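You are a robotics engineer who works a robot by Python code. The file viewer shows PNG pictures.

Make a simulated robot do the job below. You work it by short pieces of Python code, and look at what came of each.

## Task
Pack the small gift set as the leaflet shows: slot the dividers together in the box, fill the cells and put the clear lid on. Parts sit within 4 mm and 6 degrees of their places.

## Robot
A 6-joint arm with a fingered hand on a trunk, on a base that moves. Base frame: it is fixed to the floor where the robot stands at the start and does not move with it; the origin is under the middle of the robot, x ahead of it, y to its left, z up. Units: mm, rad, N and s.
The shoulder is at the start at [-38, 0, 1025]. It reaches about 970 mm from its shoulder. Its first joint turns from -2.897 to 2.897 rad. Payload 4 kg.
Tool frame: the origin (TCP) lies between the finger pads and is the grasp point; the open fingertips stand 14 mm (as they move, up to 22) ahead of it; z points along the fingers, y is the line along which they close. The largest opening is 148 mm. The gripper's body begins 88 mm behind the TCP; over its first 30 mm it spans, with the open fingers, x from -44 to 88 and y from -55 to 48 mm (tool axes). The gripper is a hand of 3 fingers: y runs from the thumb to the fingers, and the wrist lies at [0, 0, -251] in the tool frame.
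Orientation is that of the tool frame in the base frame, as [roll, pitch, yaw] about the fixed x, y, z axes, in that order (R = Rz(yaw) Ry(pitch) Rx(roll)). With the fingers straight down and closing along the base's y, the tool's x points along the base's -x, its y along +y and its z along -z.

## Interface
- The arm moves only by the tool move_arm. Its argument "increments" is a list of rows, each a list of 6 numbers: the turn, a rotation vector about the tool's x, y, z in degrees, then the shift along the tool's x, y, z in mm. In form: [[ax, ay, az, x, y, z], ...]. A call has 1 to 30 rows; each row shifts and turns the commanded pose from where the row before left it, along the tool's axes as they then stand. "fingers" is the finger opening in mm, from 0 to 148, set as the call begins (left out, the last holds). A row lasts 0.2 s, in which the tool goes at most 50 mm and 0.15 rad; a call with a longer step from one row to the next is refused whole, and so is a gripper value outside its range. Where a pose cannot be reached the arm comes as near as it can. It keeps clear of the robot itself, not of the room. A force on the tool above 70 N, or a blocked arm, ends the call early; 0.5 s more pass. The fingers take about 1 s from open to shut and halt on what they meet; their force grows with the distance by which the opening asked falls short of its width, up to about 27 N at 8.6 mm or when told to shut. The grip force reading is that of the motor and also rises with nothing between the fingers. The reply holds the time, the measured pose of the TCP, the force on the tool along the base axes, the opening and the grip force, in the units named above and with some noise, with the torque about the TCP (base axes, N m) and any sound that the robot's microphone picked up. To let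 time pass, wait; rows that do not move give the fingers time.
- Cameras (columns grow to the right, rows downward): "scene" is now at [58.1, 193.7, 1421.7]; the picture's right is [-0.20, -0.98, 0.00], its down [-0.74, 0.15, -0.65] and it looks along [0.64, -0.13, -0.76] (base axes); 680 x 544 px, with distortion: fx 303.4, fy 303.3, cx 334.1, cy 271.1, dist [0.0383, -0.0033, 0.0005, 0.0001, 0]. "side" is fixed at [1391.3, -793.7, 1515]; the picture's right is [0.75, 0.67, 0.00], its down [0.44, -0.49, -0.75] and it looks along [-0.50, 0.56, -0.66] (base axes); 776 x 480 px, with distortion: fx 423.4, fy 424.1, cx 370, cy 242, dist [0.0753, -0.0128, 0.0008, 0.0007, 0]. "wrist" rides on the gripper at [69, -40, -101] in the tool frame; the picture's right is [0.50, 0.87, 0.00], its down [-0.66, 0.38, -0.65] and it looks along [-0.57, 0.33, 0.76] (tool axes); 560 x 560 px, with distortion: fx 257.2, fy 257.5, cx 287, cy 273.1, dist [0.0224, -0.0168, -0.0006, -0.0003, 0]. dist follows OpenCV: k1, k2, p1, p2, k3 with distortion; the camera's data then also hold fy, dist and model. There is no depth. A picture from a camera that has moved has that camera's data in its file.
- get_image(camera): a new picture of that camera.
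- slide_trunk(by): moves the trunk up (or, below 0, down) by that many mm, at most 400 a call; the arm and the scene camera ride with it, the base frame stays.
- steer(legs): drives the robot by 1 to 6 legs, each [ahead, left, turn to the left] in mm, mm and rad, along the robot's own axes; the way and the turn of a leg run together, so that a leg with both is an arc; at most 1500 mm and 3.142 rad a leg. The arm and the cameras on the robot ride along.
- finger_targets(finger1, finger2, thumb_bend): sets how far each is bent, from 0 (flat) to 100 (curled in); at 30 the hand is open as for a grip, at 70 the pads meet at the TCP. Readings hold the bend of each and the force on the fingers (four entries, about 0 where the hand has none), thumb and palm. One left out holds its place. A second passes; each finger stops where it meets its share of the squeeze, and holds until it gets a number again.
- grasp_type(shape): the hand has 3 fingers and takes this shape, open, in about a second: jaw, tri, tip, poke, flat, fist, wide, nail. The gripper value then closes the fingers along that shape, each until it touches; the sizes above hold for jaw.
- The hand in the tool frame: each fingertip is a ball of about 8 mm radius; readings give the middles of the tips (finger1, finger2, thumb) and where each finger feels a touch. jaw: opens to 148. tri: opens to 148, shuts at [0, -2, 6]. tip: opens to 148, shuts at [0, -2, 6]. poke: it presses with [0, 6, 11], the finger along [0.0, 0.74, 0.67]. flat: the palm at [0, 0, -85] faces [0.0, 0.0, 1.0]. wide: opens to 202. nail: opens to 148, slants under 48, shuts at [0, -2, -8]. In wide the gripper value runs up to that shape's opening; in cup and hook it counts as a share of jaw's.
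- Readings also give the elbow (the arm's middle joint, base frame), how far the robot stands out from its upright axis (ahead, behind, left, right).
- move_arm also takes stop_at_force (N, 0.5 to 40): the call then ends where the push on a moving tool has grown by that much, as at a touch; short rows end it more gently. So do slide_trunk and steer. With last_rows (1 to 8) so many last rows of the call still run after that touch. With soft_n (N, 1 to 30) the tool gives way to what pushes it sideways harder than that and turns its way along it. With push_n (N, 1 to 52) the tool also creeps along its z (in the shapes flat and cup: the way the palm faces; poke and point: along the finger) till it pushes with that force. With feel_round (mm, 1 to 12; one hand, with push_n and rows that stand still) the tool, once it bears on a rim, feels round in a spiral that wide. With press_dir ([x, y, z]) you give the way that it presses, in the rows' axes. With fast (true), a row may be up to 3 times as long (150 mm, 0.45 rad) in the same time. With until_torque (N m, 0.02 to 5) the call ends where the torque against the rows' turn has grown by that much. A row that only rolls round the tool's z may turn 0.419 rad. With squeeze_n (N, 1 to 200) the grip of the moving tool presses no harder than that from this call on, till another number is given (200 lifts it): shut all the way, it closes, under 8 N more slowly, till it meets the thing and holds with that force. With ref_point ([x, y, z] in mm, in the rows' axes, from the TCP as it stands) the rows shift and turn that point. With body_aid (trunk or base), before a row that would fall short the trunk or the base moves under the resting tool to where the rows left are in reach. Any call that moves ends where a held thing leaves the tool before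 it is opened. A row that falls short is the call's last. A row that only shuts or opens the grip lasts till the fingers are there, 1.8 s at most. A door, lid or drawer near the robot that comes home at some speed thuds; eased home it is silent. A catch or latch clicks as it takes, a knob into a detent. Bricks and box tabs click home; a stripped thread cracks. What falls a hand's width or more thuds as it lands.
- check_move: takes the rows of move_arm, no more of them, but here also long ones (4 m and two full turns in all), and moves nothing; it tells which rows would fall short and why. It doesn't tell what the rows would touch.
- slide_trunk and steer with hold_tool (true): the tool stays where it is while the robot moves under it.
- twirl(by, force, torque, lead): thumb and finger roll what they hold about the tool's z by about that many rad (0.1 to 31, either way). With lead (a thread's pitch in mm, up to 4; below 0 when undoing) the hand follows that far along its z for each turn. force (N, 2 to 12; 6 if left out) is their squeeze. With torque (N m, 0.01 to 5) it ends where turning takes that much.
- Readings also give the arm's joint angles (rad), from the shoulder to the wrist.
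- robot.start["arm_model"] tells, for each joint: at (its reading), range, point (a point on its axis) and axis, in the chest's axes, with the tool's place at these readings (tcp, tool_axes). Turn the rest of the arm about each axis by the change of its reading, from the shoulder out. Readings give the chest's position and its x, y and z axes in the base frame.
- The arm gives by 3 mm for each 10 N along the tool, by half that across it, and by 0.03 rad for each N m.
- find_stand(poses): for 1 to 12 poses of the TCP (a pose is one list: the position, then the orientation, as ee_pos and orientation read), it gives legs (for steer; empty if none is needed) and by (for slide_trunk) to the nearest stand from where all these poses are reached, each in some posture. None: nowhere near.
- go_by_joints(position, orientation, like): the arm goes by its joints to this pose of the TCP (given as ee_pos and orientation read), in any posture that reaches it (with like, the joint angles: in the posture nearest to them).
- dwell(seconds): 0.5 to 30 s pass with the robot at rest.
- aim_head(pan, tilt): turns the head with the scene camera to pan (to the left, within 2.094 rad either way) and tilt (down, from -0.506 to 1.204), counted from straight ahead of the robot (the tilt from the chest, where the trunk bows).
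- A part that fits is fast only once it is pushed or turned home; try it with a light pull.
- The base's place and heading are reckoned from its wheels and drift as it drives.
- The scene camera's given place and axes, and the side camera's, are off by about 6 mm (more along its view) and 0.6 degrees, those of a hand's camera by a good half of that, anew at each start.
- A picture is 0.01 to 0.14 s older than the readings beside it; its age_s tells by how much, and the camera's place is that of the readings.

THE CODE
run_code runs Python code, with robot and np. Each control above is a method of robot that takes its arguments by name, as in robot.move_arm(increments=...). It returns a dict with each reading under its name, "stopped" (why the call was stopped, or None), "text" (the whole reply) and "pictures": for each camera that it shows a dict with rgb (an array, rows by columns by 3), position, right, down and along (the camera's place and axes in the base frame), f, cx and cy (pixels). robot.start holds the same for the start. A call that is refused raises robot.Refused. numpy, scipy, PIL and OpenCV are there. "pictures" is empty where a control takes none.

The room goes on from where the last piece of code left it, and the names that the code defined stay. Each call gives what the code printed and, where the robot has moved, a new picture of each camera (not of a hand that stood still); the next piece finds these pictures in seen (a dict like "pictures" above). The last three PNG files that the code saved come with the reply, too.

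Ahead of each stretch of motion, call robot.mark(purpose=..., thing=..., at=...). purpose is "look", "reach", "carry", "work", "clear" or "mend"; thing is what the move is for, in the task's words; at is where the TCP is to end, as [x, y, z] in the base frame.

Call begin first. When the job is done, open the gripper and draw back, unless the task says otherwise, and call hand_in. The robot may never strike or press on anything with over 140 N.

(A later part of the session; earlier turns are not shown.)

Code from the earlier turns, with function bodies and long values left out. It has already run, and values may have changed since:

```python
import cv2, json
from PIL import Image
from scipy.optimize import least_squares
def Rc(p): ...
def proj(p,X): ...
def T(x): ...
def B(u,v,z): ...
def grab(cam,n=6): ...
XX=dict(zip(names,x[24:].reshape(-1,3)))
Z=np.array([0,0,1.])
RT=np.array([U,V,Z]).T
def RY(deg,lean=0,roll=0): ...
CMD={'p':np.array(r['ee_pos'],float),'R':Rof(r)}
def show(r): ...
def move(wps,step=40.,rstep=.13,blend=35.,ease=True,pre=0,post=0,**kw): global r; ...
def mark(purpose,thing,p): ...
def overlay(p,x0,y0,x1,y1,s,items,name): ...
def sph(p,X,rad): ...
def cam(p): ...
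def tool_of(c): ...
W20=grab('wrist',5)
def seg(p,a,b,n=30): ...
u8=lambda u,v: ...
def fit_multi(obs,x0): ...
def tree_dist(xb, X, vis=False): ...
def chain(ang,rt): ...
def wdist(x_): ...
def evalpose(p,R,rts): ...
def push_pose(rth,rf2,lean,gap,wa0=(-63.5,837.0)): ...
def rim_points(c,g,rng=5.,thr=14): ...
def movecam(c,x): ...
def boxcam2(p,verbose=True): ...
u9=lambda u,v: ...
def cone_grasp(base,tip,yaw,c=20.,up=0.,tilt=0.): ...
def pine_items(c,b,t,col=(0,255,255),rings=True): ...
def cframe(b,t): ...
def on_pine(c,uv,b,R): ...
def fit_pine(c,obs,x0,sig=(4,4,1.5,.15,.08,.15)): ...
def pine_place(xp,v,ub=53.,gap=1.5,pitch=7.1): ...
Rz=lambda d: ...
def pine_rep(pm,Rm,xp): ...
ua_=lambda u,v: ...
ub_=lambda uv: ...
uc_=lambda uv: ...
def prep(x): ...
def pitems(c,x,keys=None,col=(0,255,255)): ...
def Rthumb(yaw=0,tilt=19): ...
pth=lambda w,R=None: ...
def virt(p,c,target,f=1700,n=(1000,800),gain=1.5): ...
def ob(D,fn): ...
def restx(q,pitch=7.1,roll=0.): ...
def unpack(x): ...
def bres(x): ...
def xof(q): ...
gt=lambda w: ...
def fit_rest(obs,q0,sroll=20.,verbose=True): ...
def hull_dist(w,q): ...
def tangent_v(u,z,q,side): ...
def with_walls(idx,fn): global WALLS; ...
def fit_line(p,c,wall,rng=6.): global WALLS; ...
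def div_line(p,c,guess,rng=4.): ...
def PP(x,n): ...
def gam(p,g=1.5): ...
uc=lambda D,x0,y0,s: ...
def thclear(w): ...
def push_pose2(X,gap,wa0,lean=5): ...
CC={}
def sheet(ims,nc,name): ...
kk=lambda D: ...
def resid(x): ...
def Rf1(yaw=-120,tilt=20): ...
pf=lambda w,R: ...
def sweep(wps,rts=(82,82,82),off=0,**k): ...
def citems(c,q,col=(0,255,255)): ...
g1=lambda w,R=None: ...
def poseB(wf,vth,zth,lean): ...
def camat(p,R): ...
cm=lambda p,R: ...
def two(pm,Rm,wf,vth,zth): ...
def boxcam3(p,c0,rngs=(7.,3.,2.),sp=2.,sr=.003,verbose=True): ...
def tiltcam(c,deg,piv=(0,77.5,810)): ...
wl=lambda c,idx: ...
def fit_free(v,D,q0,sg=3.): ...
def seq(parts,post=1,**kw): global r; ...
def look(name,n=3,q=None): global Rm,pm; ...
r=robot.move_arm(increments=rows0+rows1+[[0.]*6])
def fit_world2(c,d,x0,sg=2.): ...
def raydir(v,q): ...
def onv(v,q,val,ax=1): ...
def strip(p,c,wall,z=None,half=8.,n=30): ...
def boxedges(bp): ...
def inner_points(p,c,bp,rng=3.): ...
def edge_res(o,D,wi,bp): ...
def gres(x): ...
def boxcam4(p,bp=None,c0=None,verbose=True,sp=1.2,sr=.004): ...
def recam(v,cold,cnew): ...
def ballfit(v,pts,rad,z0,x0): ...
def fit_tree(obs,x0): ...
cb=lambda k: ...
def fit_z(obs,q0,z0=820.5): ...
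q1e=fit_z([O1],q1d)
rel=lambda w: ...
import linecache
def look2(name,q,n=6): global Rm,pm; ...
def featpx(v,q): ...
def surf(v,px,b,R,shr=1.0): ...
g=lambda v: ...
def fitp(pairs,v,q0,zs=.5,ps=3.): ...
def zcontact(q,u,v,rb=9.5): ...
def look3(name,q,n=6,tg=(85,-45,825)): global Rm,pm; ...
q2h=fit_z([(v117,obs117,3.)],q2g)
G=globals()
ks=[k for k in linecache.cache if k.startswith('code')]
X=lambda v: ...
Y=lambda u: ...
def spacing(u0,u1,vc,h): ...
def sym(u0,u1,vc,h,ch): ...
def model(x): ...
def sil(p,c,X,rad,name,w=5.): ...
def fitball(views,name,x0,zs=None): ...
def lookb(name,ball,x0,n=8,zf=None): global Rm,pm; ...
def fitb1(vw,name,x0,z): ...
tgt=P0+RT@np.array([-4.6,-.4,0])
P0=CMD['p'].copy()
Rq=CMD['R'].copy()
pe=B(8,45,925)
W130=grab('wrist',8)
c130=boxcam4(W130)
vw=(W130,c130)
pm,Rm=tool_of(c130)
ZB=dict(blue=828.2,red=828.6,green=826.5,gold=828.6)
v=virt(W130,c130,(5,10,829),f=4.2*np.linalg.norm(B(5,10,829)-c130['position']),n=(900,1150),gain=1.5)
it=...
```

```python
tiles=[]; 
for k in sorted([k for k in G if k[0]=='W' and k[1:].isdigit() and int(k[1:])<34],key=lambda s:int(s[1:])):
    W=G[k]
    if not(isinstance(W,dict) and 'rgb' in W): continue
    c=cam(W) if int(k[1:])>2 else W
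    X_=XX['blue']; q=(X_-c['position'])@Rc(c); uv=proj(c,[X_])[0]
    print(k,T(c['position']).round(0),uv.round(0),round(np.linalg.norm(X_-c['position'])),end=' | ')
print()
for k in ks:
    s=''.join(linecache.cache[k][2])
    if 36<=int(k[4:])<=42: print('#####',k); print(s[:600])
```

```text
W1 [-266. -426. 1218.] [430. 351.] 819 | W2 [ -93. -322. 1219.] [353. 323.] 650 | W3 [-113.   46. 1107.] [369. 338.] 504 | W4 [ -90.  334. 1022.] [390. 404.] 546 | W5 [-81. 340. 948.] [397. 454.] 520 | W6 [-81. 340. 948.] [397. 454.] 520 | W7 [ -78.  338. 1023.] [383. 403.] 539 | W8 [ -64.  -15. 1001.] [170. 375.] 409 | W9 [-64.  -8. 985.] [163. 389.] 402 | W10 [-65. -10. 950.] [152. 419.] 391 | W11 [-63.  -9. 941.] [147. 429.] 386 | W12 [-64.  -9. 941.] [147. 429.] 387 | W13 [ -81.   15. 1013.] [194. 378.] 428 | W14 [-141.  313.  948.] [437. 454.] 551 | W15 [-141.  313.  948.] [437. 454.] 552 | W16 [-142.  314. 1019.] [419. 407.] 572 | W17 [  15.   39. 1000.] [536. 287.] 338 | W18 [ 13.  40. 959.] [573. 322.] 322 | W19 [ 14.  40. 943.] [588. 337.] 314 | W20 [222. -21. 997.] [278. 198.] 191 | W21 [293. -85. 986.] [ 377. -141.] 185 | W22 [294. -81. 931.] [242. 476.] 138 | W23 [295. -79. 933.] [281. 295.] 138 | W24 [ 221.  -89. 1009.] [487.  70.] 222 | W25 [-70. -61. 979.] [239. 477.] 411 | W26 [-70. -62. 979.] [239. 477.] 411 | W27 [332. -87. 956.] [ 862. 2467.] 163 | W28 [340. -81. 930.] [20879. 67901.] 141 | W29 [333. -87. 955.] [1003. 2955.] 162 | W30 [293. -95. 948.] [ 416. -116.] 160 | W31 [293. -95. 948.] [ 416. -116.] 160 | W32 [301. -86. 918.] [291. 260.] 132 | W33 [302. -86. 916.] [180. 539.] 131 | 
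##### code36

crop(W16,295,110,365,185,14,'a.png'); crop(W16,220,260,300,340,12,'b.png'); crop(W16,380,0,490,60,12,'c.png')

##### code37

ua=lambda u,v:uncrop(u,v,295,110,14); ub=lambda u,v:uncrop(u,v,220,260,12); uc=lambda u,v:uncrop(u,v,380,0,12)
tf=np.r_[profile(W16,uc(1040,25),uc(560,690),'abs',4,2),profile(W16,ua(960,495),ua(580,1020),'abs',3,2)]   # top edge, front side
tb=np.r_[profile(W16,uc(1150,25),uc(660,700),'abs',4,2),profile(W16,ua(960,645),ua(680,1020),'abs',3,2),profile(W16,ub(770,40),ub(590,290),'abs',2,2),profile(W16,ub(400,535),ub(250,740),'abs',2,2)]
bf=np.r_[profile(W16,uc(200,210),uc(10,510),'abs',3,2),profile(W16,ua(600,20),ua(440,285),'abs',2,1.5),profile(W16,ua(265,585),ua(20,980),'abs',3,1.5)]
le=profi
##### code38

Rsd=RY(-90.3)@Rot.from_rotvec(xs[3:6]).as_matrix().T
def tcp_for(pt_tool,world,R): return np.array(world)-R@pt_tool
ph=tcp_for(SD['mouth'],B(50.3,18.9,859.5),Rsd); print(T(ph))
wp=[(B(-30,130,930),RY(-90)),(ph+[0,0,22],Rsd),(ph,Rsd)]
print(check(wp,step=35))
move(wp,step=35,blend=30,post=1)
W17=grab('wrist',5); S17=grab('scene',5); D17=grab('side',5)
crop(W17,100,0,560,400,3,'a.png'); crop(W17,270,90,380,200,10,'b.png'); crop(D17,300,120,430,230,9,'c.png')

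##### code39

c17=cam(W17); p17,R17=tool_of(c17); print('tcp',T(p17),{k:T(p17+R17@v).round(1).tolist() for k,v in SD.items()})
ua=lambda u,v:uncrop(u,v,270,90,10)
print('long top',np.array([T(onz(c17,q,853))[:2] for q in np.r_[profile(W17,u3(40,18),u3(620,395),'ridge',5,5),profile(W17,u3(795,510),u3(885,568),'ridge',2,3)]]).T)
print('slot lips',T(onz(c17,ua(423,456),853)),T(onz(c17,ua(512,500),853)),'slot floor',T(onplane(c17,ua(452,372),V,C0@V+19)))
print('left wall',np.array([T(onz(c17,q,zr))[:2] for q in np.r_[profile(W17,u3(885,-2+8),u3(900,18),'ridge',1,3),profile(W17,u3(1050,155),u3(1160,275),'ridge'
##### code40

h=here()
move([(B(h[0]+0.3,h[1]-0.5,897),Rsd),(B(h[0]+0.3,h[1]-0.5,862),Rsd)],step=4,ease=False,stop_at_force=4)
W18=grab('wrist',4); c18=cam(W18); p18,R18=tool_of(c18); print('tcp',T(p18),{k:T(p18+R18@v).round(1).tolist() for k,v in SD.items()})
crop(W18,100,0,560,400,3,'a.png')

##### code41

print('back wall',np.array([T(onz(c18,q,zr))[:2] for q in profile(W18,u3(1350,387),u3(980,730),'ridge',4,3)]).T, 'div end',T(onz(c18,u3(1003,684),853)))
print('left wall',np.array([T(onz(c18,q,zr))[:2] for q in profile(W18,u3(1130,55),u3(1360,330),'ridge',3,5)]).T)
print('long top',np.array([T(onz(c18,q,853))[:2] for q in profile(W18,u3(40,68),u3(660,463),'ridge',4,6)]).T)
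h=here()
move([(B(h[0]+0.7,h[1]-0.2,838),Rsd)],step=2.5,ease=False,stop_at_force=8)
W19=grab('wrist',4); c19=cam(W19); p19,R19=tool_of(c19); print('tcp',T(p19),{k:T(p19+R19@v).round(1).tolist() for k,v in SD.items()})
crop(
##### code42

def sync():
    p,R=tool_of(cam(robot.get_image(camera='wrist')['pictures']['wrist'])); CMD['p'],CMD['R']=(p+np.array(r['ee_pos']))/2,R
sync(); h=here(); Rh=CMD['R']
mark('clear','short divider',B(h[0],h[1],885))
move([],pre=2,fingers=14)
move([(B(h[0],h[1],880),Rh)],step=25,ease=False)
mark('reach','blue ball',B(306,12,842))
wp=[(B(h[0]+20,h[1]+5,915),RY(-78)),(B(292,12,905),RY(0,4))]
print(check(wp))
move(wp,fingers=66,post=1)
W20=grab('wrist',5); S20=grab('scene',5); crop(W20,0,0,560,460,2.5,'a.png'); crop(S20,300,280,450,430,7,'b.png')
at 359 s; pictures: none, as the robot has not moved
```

```python
tiles=[]
for k,X_ in [('W20',XX['blue']),('W23',XX['blue']),('W24',XX['red']),('W25',B(78,48,828)),('W26',B(78,48,828))]+[(k,B(60,48,828)) for k in ('W35','W36','W37','W41','W57','W79','W82')]:
    if k not in G: continue
    W=G[k]; c=cam(W); d=np.linalg.norm(X_-c['position']); v=virt(W,c,T(X_),f=3*d,n=(330,360),gain=1.4); im=v['rgb'].copy()
    cv2.putText(im,k+str(T(c['position']).round(0).astype(int)),(3,15),0,.5,(255,255,0),1); tiles.append(im)
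while len(tiles)%4: tiles.append(tiles[0]*0)
Image.fromarray(np.vstack([np.hstack(tiles[i:i+4]) for i in range(0,len(tiles),4)])).save('a.png')
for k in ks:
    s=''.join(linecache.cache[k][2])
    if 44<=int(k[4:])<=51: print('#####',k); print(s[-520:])
```

```text
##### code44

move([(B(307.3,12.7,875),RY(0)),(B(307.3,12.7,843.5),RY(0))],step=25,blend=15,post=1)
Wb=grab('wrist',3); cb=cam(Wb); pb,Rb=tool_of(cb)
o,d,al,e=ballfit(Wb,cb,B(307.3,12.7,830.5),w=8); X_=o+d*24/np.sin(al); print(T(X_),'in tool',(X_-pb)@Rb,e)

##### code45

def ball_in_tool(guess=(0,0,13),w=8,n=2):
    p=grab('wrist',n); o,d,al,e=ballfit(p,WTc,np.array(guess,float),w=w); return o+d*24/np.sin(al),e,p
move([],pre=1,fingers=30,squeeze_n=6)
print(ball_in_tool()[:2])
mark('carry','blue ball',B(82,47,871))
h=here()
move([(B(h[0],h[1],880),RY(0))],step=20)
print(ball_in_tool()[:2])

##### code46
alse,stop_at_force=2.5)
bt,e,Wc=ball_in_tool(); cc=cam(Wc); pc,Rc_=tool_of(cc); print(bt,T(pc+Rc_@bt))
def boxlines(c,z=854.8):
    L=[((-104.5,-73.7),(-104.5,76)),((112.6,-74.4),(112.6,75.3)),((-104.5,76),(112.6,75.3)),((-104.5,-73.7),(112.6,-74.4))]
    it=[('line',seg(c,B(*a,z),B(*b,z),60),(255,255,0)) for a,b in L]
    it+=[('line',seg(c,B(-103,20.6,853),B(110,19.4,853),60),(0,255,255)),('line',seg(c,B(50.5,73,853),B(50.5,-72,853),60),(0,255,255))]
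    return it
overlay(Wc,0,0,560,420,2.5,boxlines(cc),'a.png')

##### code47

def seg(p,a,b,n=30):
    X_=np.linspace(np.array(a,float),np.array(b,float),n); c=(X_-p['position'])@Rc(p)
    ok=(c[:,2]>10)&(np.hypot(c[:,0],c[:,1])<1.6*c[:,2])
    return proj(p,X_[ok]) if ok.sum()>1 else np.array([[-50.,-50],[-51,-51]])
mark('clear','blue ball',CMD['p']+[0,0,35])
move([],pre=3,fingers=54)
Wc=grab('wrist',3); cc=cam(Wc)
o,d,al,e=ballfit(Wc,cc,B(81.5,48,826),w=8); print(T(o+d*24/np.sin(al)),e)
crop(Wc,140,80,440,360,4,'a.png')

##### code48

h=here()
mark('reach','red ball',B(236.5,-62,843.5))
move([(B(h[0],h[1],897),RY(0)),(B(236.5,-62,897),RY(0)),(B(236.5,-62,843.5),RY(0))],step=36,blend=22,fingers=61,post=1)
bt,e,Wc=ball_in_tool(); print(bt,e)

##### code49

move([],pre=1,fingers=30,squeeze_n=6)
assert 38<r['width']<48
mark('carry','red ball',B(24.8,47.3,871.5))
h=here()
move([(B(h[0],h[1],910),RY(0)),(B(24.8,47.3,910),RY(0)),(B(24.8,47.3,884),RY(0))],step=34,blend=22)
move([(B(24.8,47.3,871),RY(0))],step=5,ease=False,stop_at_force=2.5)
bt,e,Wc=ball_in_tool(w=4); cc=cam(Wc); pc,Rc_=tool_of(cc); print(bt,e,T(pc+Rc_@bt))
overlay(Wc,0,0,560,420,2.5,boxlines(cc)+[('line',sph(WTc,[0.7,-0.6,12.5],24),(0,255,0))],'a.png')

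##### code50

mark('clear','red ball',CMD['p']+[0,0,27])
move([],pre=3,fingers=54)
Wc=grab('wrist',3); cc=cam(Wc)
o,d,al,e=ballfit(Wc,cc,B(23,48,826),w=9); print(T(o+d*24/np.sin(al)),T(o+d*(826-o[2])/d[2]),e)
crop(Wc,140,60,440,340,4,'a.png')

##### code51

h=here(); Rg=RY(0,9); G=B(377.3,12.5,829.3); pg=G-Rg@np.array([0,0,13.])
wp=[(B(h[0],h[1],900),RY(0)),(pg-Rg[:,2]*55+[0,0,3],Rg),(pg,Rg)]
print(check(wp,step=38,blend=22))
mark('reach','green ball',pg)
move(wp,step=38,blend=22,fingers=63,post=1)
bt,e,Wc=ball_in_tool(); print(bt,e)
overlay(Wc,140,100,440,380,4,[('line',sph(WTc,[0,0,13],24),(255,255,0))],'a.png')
at 359 s; pictures: a.png
```

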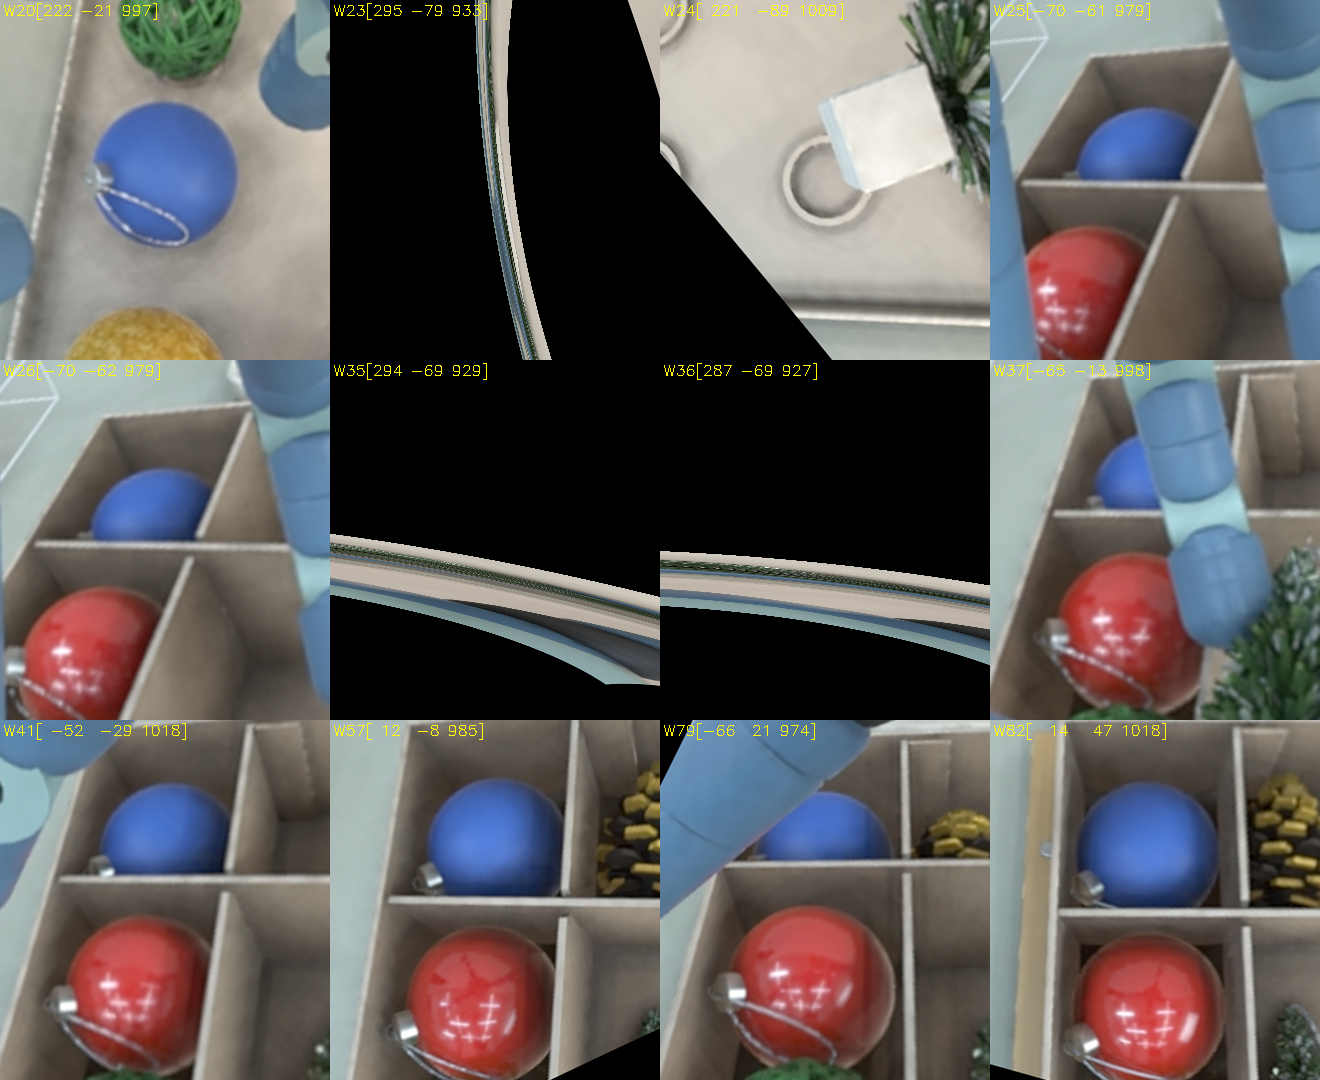

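```python
for k in ('W25','W26','W37','W38','W39','W40','W41','W42','W50','W56','W57','W63','W73','W79','W82','W83','W86','W90','W97','W107','W108'):
    if k not in G or not isinstance(G[k],dict): continue
    W=G[k]
    try:
        c=boxcam4(W,verbose=False); print(k,T(c['position']).round(0),end=' ')
        import io,contextlib
        with contextlib.redirect_stdout(io.StringIO()) as f_:
            for nm,x0 in dict(blue=(79.5,48.5,0,23.6),red=(24,49,0,23.1),green=(-26,48.6,0,23.8),gold=(-79,50,0,23.8)).items(): fitb1((W,c),nm,x0,ZB[nm])
        print(f_.getvalue().replace('\n',' | '))
    except Exception as e: print(k,'err',e)
```

```text
W25 [-70. -62. 979.] blue [78.3 50.2 23.2] 39 34 | red [26.3 50.5 22.2] 33 22 | green [-22.7  47.7  23.9] 16 13 | gold [-78.7  50.6  23.2] 47 37 | 
W26 [-69. -61. 979.] blue [79.2 50.5 22.8] 39 37 | red [26.3 50.6 22.4] 48 40 | green [-23.2  43.3  23.8] 12 12 | gold [-78.7  50.4  23.5] 47 39 | 
W37 [-65. -12. 999.] blue [80.5 46.6 24.6] 34 23 | red [25.6 48.6 23. ] 53 37 | green [-22.7  44.5  24. ] 27 21 | gold [-79.1  50.   23.5] 71 52 | 
W38 [-64. -14. 983.] blue [79.  49.6 23.1] 32 22 | red [25.9 49.2 22.6] 60 46 | green [-22.9  44.6  23.8] 30 28 | gold [-79.   50.   23.5] 65 47 | 
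W39 [-64. -13. 984.] blue [78.1 49.3 23.5] 23 21 | red [26.  49.7 22.4] 60 43 | green [-23.7  44.8  24.1] 37 31 | gold [-78.9  50.   23.5] 65 43 | 
W40 [ -53.  -29. 1017.] blue [77.1 49.5 23.8] 33 29 | red [23.5 51.3 24.6] 24 17 | green [-22.9  44.7  23.8] 43 43 | gold [-79.   49.8  23.5] 62 47 | 
W41 [ -52.  -29. 1017.] blue [77.1 49.2 23.8] 45 40 | red [25.3 49.6 22.8] 59 51 | green [-22.8  44.7  23.8] 51 50 | gold [-78.9  49.8  23.4] 62 46 | 
W42 [-68.  22. 996.] blue [77.9 49.  23.4] 46 44 | red [26.1 48.8 22.3] 67 52 | green [-23.   45.   23.8] 71 66 | gold [-78.8  50.   23.4] 67 56 | 
W50 [143.  -1. 970.] blue [76.9 48.5 24.4] 54 44 | red [23.7 49.5 22.6] 46 36 | green [-26.   46.3  22.3] 46 38 | gold [-81.   50.2  24.3] 54 39 | 
W56 [  29. -117.  967.] blue [78.1 51.  23.3] 33 32 | red [25.3 49.  22.8] 40 30 | green [-24.6  48.1  26.3] 11 9 | gold [-79.2  49.8  23.8] 19 15 | 
W57 [ 11.  -7. 985.] blue [78.2 50.  23.1] 57 47 | red [25.2 49.5 23. ] 71 51 | green [-22.3  44.9  23.8] 16 16 | gold too few | 
W63 [ 34. -17. 949.] blue [78.  50.2 23.2] 50 43 | red [25.4 49.2 23.1] 41 41 | green too few | gold too few | 
W73 [  5.  -3. 987.] blue [77.7 50.  23.2] 54 42 | red [24.5 49.1 23.2] 71 59 | green [-23.2  45.3  23.7] 20 17 | gold too few | 
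W79 [-66.  21. 974.] blue [78.5 48.2 22.1] 40 28 | red [26.2 49.4 22.3] 66 53 | green [-23.1  45.5  23.8] 72 63 | gold [-79.   50.6  23.5] 68 62 | 
W82 [  14.   46. 1019.] blue [77.4 49.1 23.6] 60 55 | red [24.7 49.5 22.9] 66 60 | green too few | gold too few | 
W83 [ 27.  31. 981.] blue too few | red too few | green too few | gold too few | 
W86 [ 10.  28. 963.] blue [76.8 49.6 23.6] 18 18 | red [24.9 50.1 22.6] 31 28 | green [-22.5  46.3  24.1] 39 33 | gold [-79.4  50.7  24.1] 36 31 | 
W90 [ 45.  18. 937.] blue too few | red [26.3 50.6 23.1] 18 18 | green [-21.4  48.   23.9] 36 28 | gold [-78.3  47.7  22.7] 36 23 | 
W97 [ 14.  39. 957.] blue [75.5 50.6 24.8] 27 26 | red [24.2 50.5 23.3] 41 38 | green [-22.7  49.4  24.2] 41 36 | gold [-79.4  50.8  24.2] 35 34 | 
W107 [ 51.  39. 945.] blue [77.5 48.6 23. ] 42 42 | red [24.6 49.8 23.1] 41 40 | green [-22.3  49.3  23.6] 39 31 | gold [-79.4  49.7  23.7] 25 19 | 
W108 [  20.   76. 1044.] blue [78.2 48.6 23.1] 70 59 | red [24.1 49.4 23.2] 66 55 | green [-23.7  48.6  23.8] 72 57 | gold [-79.5  50.8  23.9] 66 49 |
at 359 s; pictures: none, as the robot has not moved
```

```python
tiles=[]
for k in ('W125','W126','W127','W130'):
    W=G[k]; c=CC[k]; X_=B(79,48,835); d=np.linalg.norm(X_-c['position']); v=virt(W,c,T(X_),f=5*d,n=(400,400),gain=1.6)
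    overlay(v,0,0,400,400,1,[('line',sph(v,B(77.4,49.2,828.2),24.5),(255,255,0)),('line',sph(v,B(81.8,48.5,828.2),24.5),(0,255,255))],'a.png'); tiles.append(np.array(Image.open('a.png')))
Image.fromarray(np.hstack(tiles)).save('a.png')
tiles=[]
for k,X_ in (('W120',(51,21,853)),('W107',(51,21,853)),('W120',(109,15,853)),('W108',(109,15,853)),('W128',(-102,15,853)),('W130',(-102,15,853))):
    W=G[k]; c=CC.get(k+'b',CC.get(k)); d=np.linalg.norm(B(*X_)-c['position']); v=virt(W,c,X_,f=14*d,n=(480,480),gain=1.5)
    u0=X_[0]; it=[('line',seg(v,B(u,X_[1]-14,853.3),B(u,X_[1]-9,853.3)),(255,0,0) if u%10==0 else (0,255,255)) for u in range(int(u0)//2*2-10,int(u0)//2*2+11,2)]
    overlay(v,0,0,480,480,1,it,'b.png'); im=np.array(Image.open('b.png')); cv2.putText(im,k+str(T(c['position']).round(0).astype(int)),(3,15),0,.5,(255,255,0),1); tiles.append(im)
Image.fromarray(np.vstack([np.hstack(tiles[0::2]),np.hstack(tiles[1::2])])).save('b.png')
```

```text
at 359 s; pictures: a.png, b.png
```

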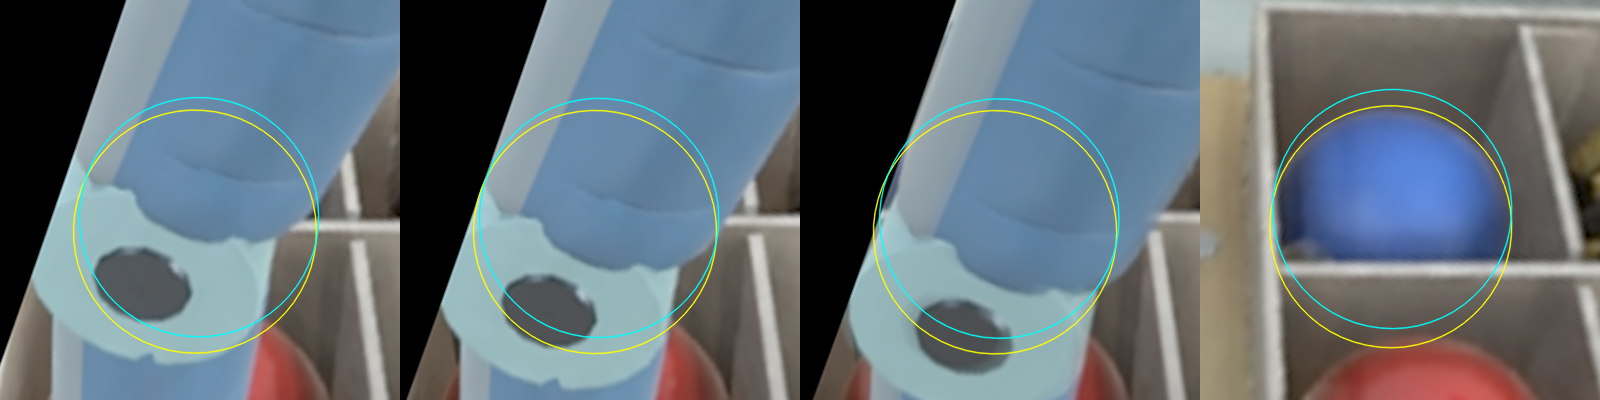

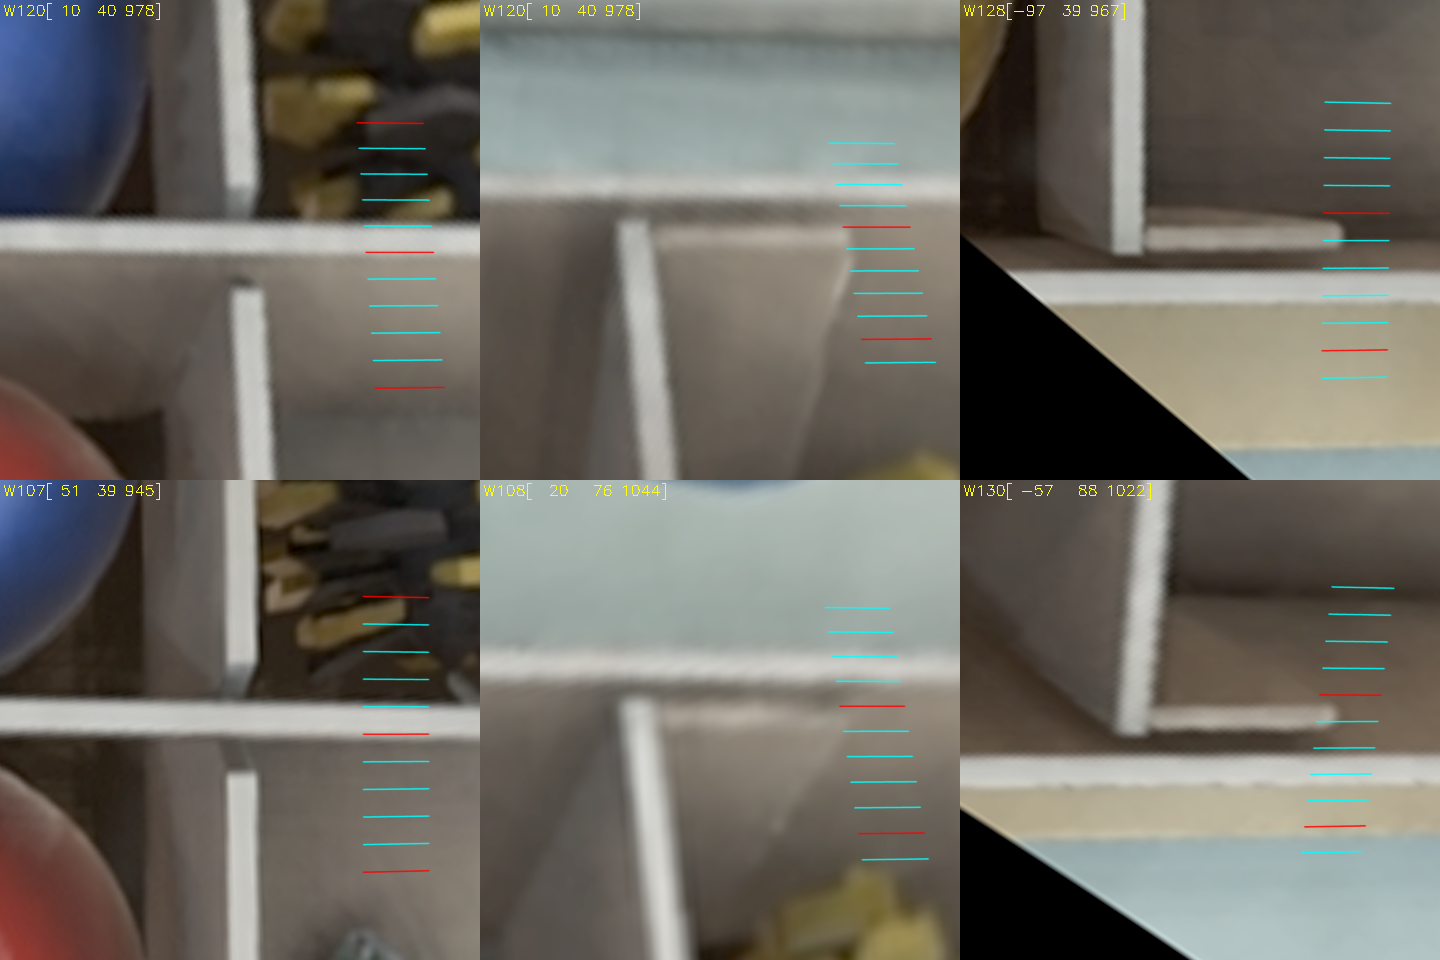

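```python
tiles=[]; VC={}
for k in ('W120','W122','W108','W82','W57','W124'):
    W=G[k]; c=boxcam4(W,verbose=False); X_=(64,62,842); d=np.linalg.norm(B(*X_)-c['position']); v=virt(W,c,X_,f=12*d,n=(480,480),gain=1.6); VC[k]=v
    cb_=(81.8,48.5,828.2) if k=='W124' else (77.4,49.3,828.2)
    overlay(v,0,0,480,480,1,[('line',sph(v,B(*cb_),25),(0,255,255))],'b.png'); im=np.array(Image.open('b.png')); cv2.putText(im,k+str(T(c['position']).round(0).astype(int)),(3,15),0,.5,(255,255,0),1); tiles.append(im)
Image.fromarray(np.vstack([np.hstack(tiles[:3]),np.hstack(tiles[3:])])).save('b.png')
W=W20; c=cam(W); X_=XX['blue']; d=np.linalg.norm(X_-c['position']); v20=virt(W,c,T(X_),f=12*d,n=(900,800),gain=1.2); Image.fromarray(v20['rgb']).save('a.png')
```

```text
at 359 s; pictures: b.png, a.png
```

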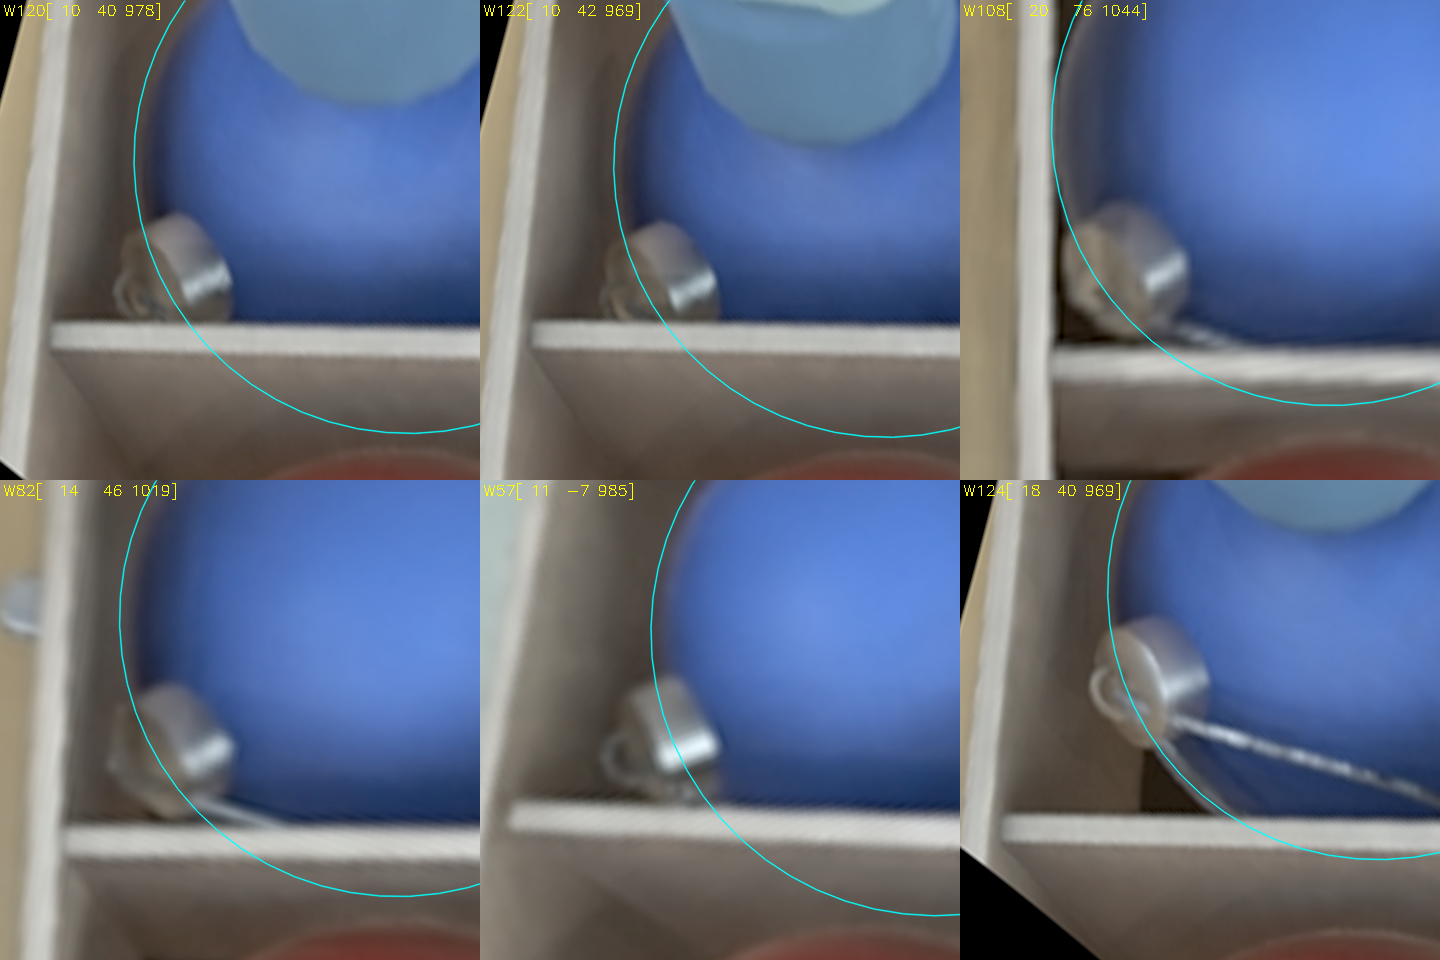

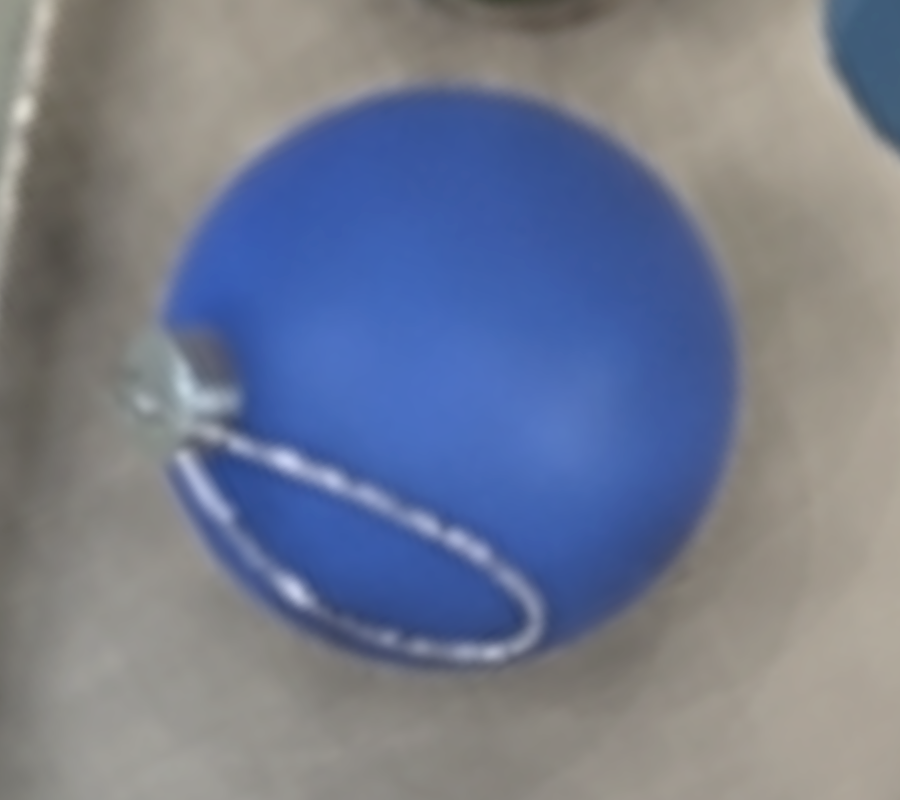

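```python
O={'W120':(152,283),'W108':(147,283),'W82':(150,282),'W57':(163,268)}
s=least_squares(lambda X:np.concatenate([proj(VC[k],[X])[0]-np.array(p) for k,p in O.items()]),B(60,66,842)); cp=T(s.x); print(cp,s.fun.round(0))
def azel(cp,cb): d=cp-np.array(cb); L=np.linalg.norm(d); return L.round(1),np.degrees(np.arctan2(d[1],-d[0])).round(1),np.degrees(np.arcsin(d[2]/L)).round(1)
for z in (827,828.2): print(z,azel(cp,(77.4,49.3,z)))
def onsph(v,px,cb,L):
    d=raydir(v,px); o=v['position']-B(*cb); b=o@d; t=-b-np.sqrt(b*b-o@o+L*L); return T(v['position']+t*d)
print(azel(onsph(VC['W124'],(170,210),(81.8,48.5,828),29),(81.8,48.5,828)))
print('tray',T(XX['blue']),azel(onsph(v20,(155,392),T(XX['blue']),29),T(XX['blue'])))
for e in (20,25,30,35,40): print(e,round(29*np.cos(np.radians(e))+5*np.sin(np.radians(e)),1))
# floor height from the wall/floor junction
```

```text
[ 61.07  69.61 840.33] [-0. -3.  1. -5.  1. -3. -2. 11.]
827 (np.float64(29.3), np.float64(51.2), np.float64(27.1))
828.2 (np.float64(28.7), np.float64(51.2), np.float64(25.0))
(np.float64(29.0), np.float64(51.5), np.float64(31.1))
tray [306.06  12.42 829.84] (np.float64(29.0), np.float64(62.8), np.float64(44.2))
20 29.0
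25 28.4
30 27.6
35 26.6
40 25.4
at 359 s; pictures: none, as the robot has not moved
```

```python
pm,Rm=tool_of(c130); R60=RY(-60); off2=RT@np.array([0.8,-1.0,1.0])
wps=[(B(72,49.3,895)+off2,R60),(B(77.4,49.3,873)+off2,R60)]
print(evalpose(B(77.4,49.3,863.6),R60,(14,14,14)),evalpose(B(81,47.7,863.6),RY(-5),(14,14,14)))
mark('mend','blue ball',B(77.4,49.3,863.6))
move(wps,step=16,blend=12,post=2,fingers=12)
def lookc(name,cb,n=6):
    global pm,Rm
    W=grab('wrist',n); globals()[name]=W; c=boxcam4(W); CC[name]=c; pm,Rm=tool_of(c)
    print('tcp',T(pm).round(1),'yaw',round(float(np.degrees(np.arctan2(-(RT.T@Rm)[1,0],-(RT.T@Rm)[0,0]))),1),'tips',[T(pm+Rm@np.array(t)).round(1).tolist() for t in r['fingertips']])
    v=virt(W,c,cb,f=9*np.linalg.norm(B(*cb)-c['position']),n=(900,800),gain=1.6)
    overlay(v,0,0,900,800,1,[('line',sph(v,B(*cb),24.2),(0,255,255))],'a.png'); return v
v131=lookc('W131',(77.4,49.3,828))
```

```text
{'f1': [0.8, 122.9, 92.4, 88.2, 849.1], 'f2': [8.6, 112.1, 86.5, 83.5, 849.1], 'th': [3.7, 95.8, 66.8, 68.4, 849.1]} {'f1': [6.8, 113.5, 80.5, 79.0, 849.1], 'f2': [5.5, 122.8, 97.2, 92.3, 849.1], 'th': [2.4, 95.0, 72.5, 72.8, 849.1]}
t 361.4 tcp [ 75.57  50.87 870.9 ] err [-2.63  2.57 -3.1 ] rot err [-0.29, -0.06, -0.12] F [ 0.7  -0.87  0.6 ] M [0.02, 0.01, 0.01] w 18.4 grip 14.2 [0.0, 0.0, 0.0, 0.0, 0.1, 0.0] tips [[6.4, 1.5, 2.3], [-5.2, 1.7, 2.2], [0.1, -13.0, 2.3]] j [-0.305, 0.276, 0.0, 1.927, -0.091, 0.761, -0.29] stopped None
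   > mean force: [-0.02, -0.19, -0.36]
   > joints allow a turn about the tool's z of: [3.316, -2.618]
cam shift [ 0.5 -1.4  0.2] rot [-0.04 -0.03 -0.01] {1: (34, 0.01), 2: (18, 0.03), 3: (10, 0.01)}
tcp [ 76.9  50.4 870.9] yaw -60.1 tips [[75.0, 56.7, 868.6], [81.0, 46.7, 868.7], [65.6, 44.0, 868.7]]
at 361 s; pictures: scene, wrist, side, a.png
```

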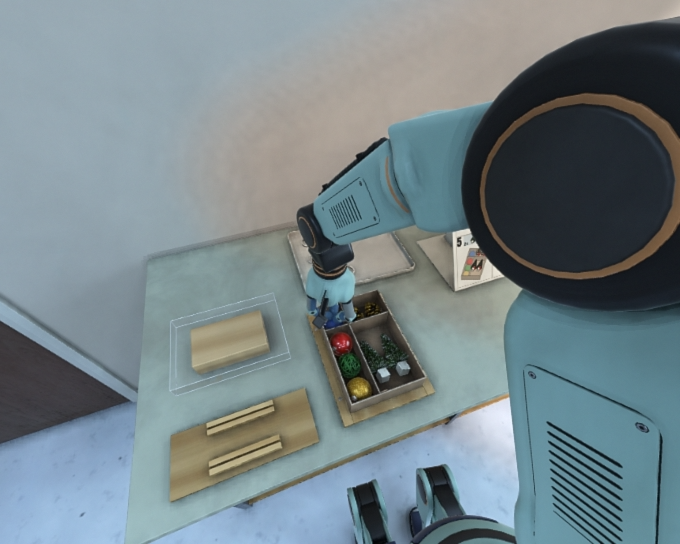

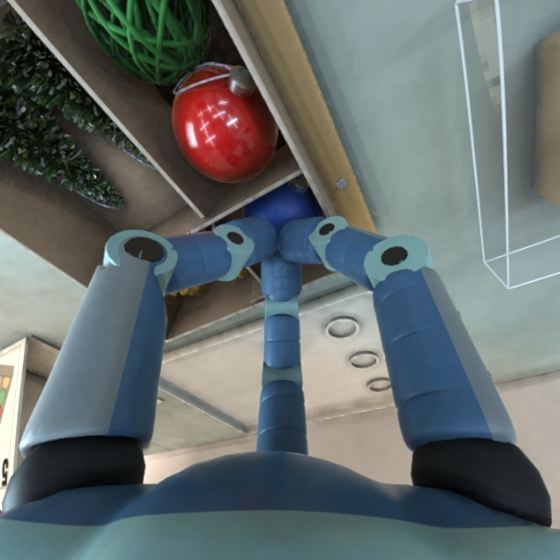

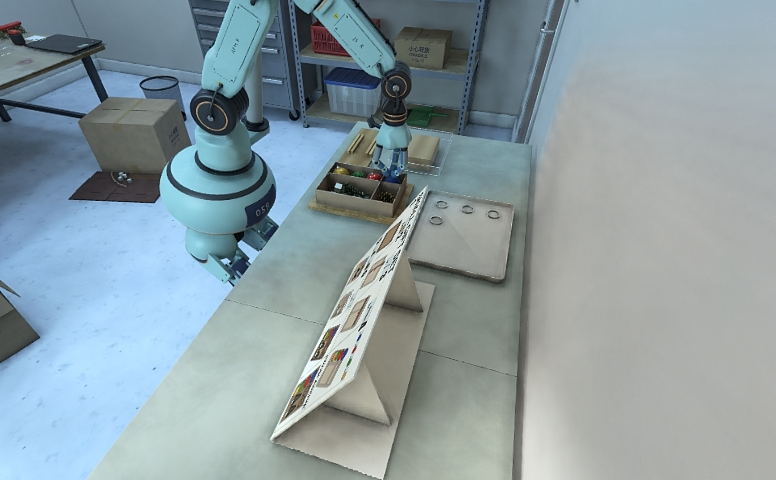

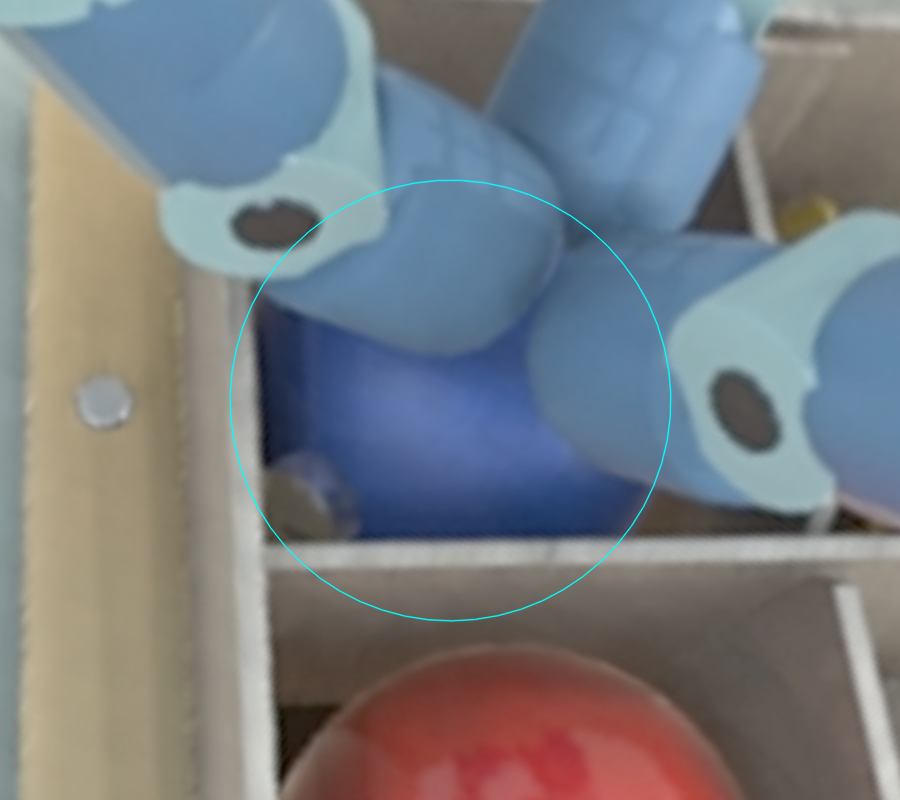

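```python
P0=CMD['p'].copy(); tgt=P0+(B(77.4,49.0,868.5)-pm)
move([(tgt,R60)],step=1.5,ease=False,post=2,fingers=31)
v132=lookc('W132',(77.4,49.3,828))
```

```text
t 362.4 tcp [ 76.97  47.91 869.3 ] err [-1.73  1.   -2.3 ] rot err [-0.29, -0.06, -0.12] F [ 0.48 -1.1  -0.5 ] M [-0.02, 0.03, 0.01] w 30.3 grip 0.1 [0.0, 0.0, 0.0, 0.0, 0.0, 0.0] tips [[20.2, 10.5, 6.4], [-20.1, 10.5, 7.0], [0.0, -22.0, 6.3]] j [-0.304, 0.279, 0.0, 1.927, -0.089, 0.757, -0.293] stopped None
   > mean force: [-0.17, 0.14, 0.17]
   > joints allow a turn about the tool's z of: [3.316, -2.618]
cam shift [ 0.  -0.8 -0.1] rot [-0.04  0.03  0.06] {1: (35, 0.0), 2: (17, 0.03), 3: (9, -0.02)}
tcp [ 77.5  49.2 869.4] yaw -60.1 tips [[76.5, 71.9, 862.9], [96.6, 36.9, 862.4], [58.4, 38.2, 863.2]]
at 362 s; pictures: scene, wrist, side, a.png
```

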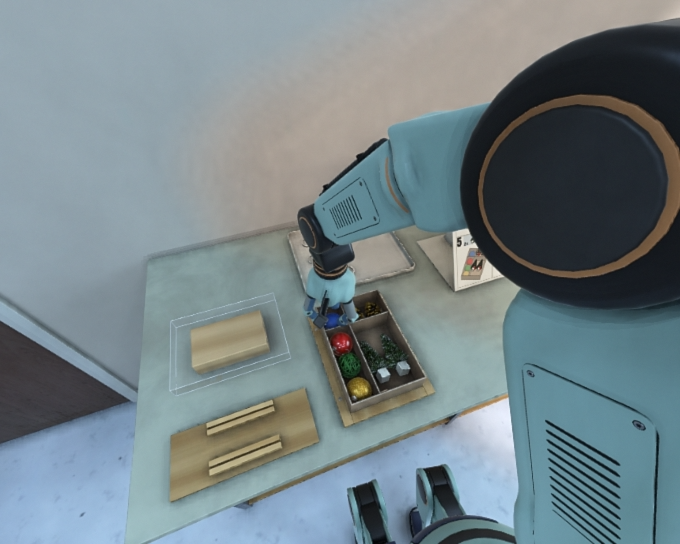

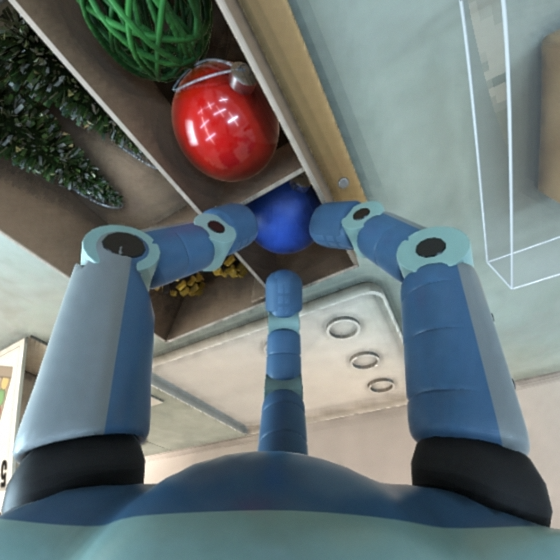

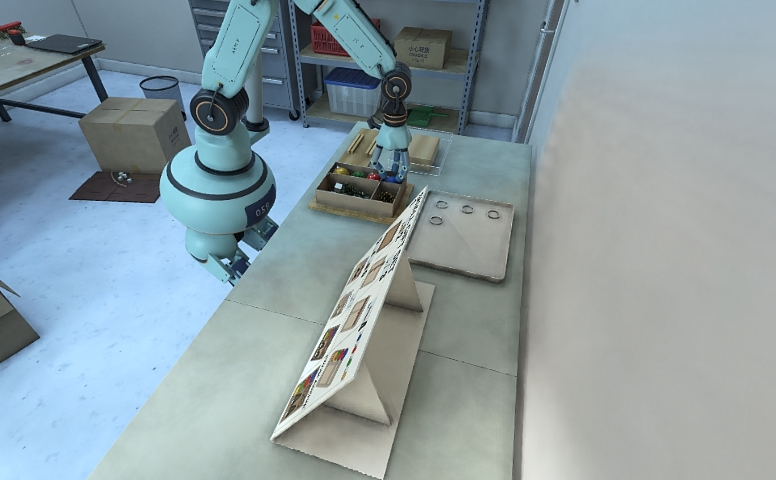

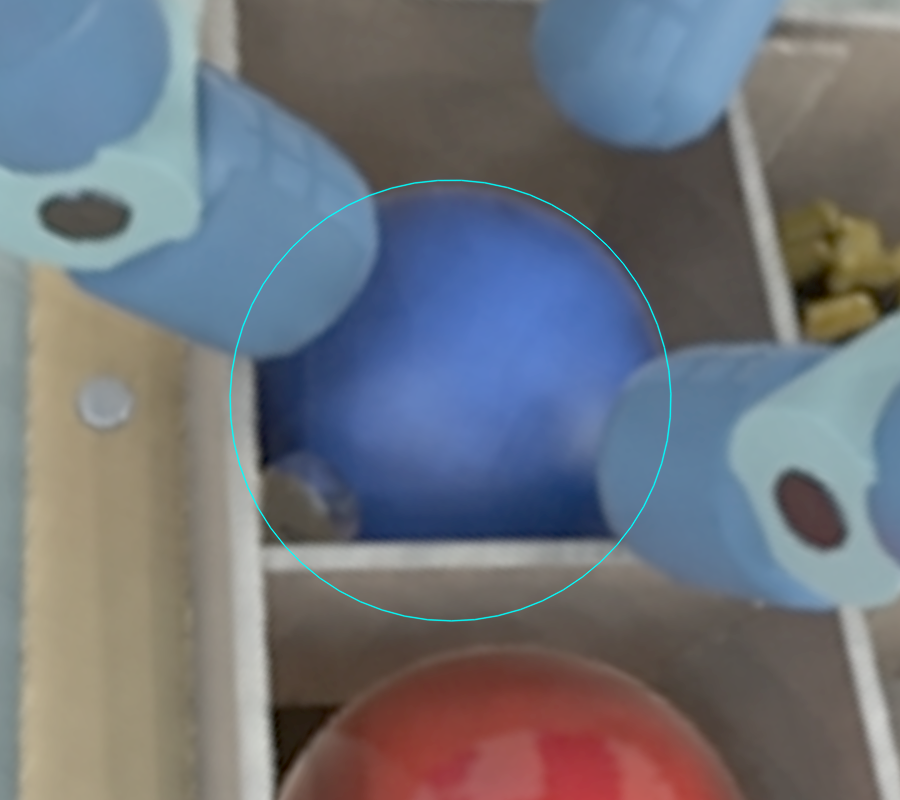

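```python
print(r['bend'])
b_now=np.mean(r['bend']); bt_=b_now+(70-b_now)*(22.5-15.0)/(22.5-8.2); print(bt_)
r=robot.finger_targets(finger1=float(bt_),finger2=float(bt_),thumb_bend=float(bt_)); show(r); print(r['bend'])
v133=lookc('W133',(77.4,49.3,828))
```

```text
[62.0, 62.0, 62.0]
66.1958041958042
t 363.3 tcp [ 76.97  47.91 869.4 ] err [-1.73  1.   -2.2 ] rot err [-0.29, -0.06, -0.12] F [0.28 0.86 0.2 ] M [0.02, -0.02, -0.03] w 11.8 grip 0.0 [0.1, 0.0, 0.1, 0.1, 0.0, 0.0] tips [[12.4, 7.9, 6.5], [-13.8, 8.1, 6.5], [0.9, -16.2, 6.2]] j [-0.304, 0.279, 0.0, 1.927, -0.091, 0.757, -0.293] stopped None
   > mean force: [-0.1, 0.02, 0.13]
[66.0, 66.0, 66.0]
cam shift [ 0.1 -0.8 -0.2] rot [-0.04 -0.01  0.04] {1: (36, 0.0), 2: (17, 0.03), 3: (11, -0.01)}
tcp [ 77.5  49.1 869.5] yaw -60.1 tips [[78.1, 63.8, 862.9], [91.4, 41.2, 863.0], [63.0, 41.8, 863.3]]
at 363 s; pictures: scene, wrist, side, a.png
```

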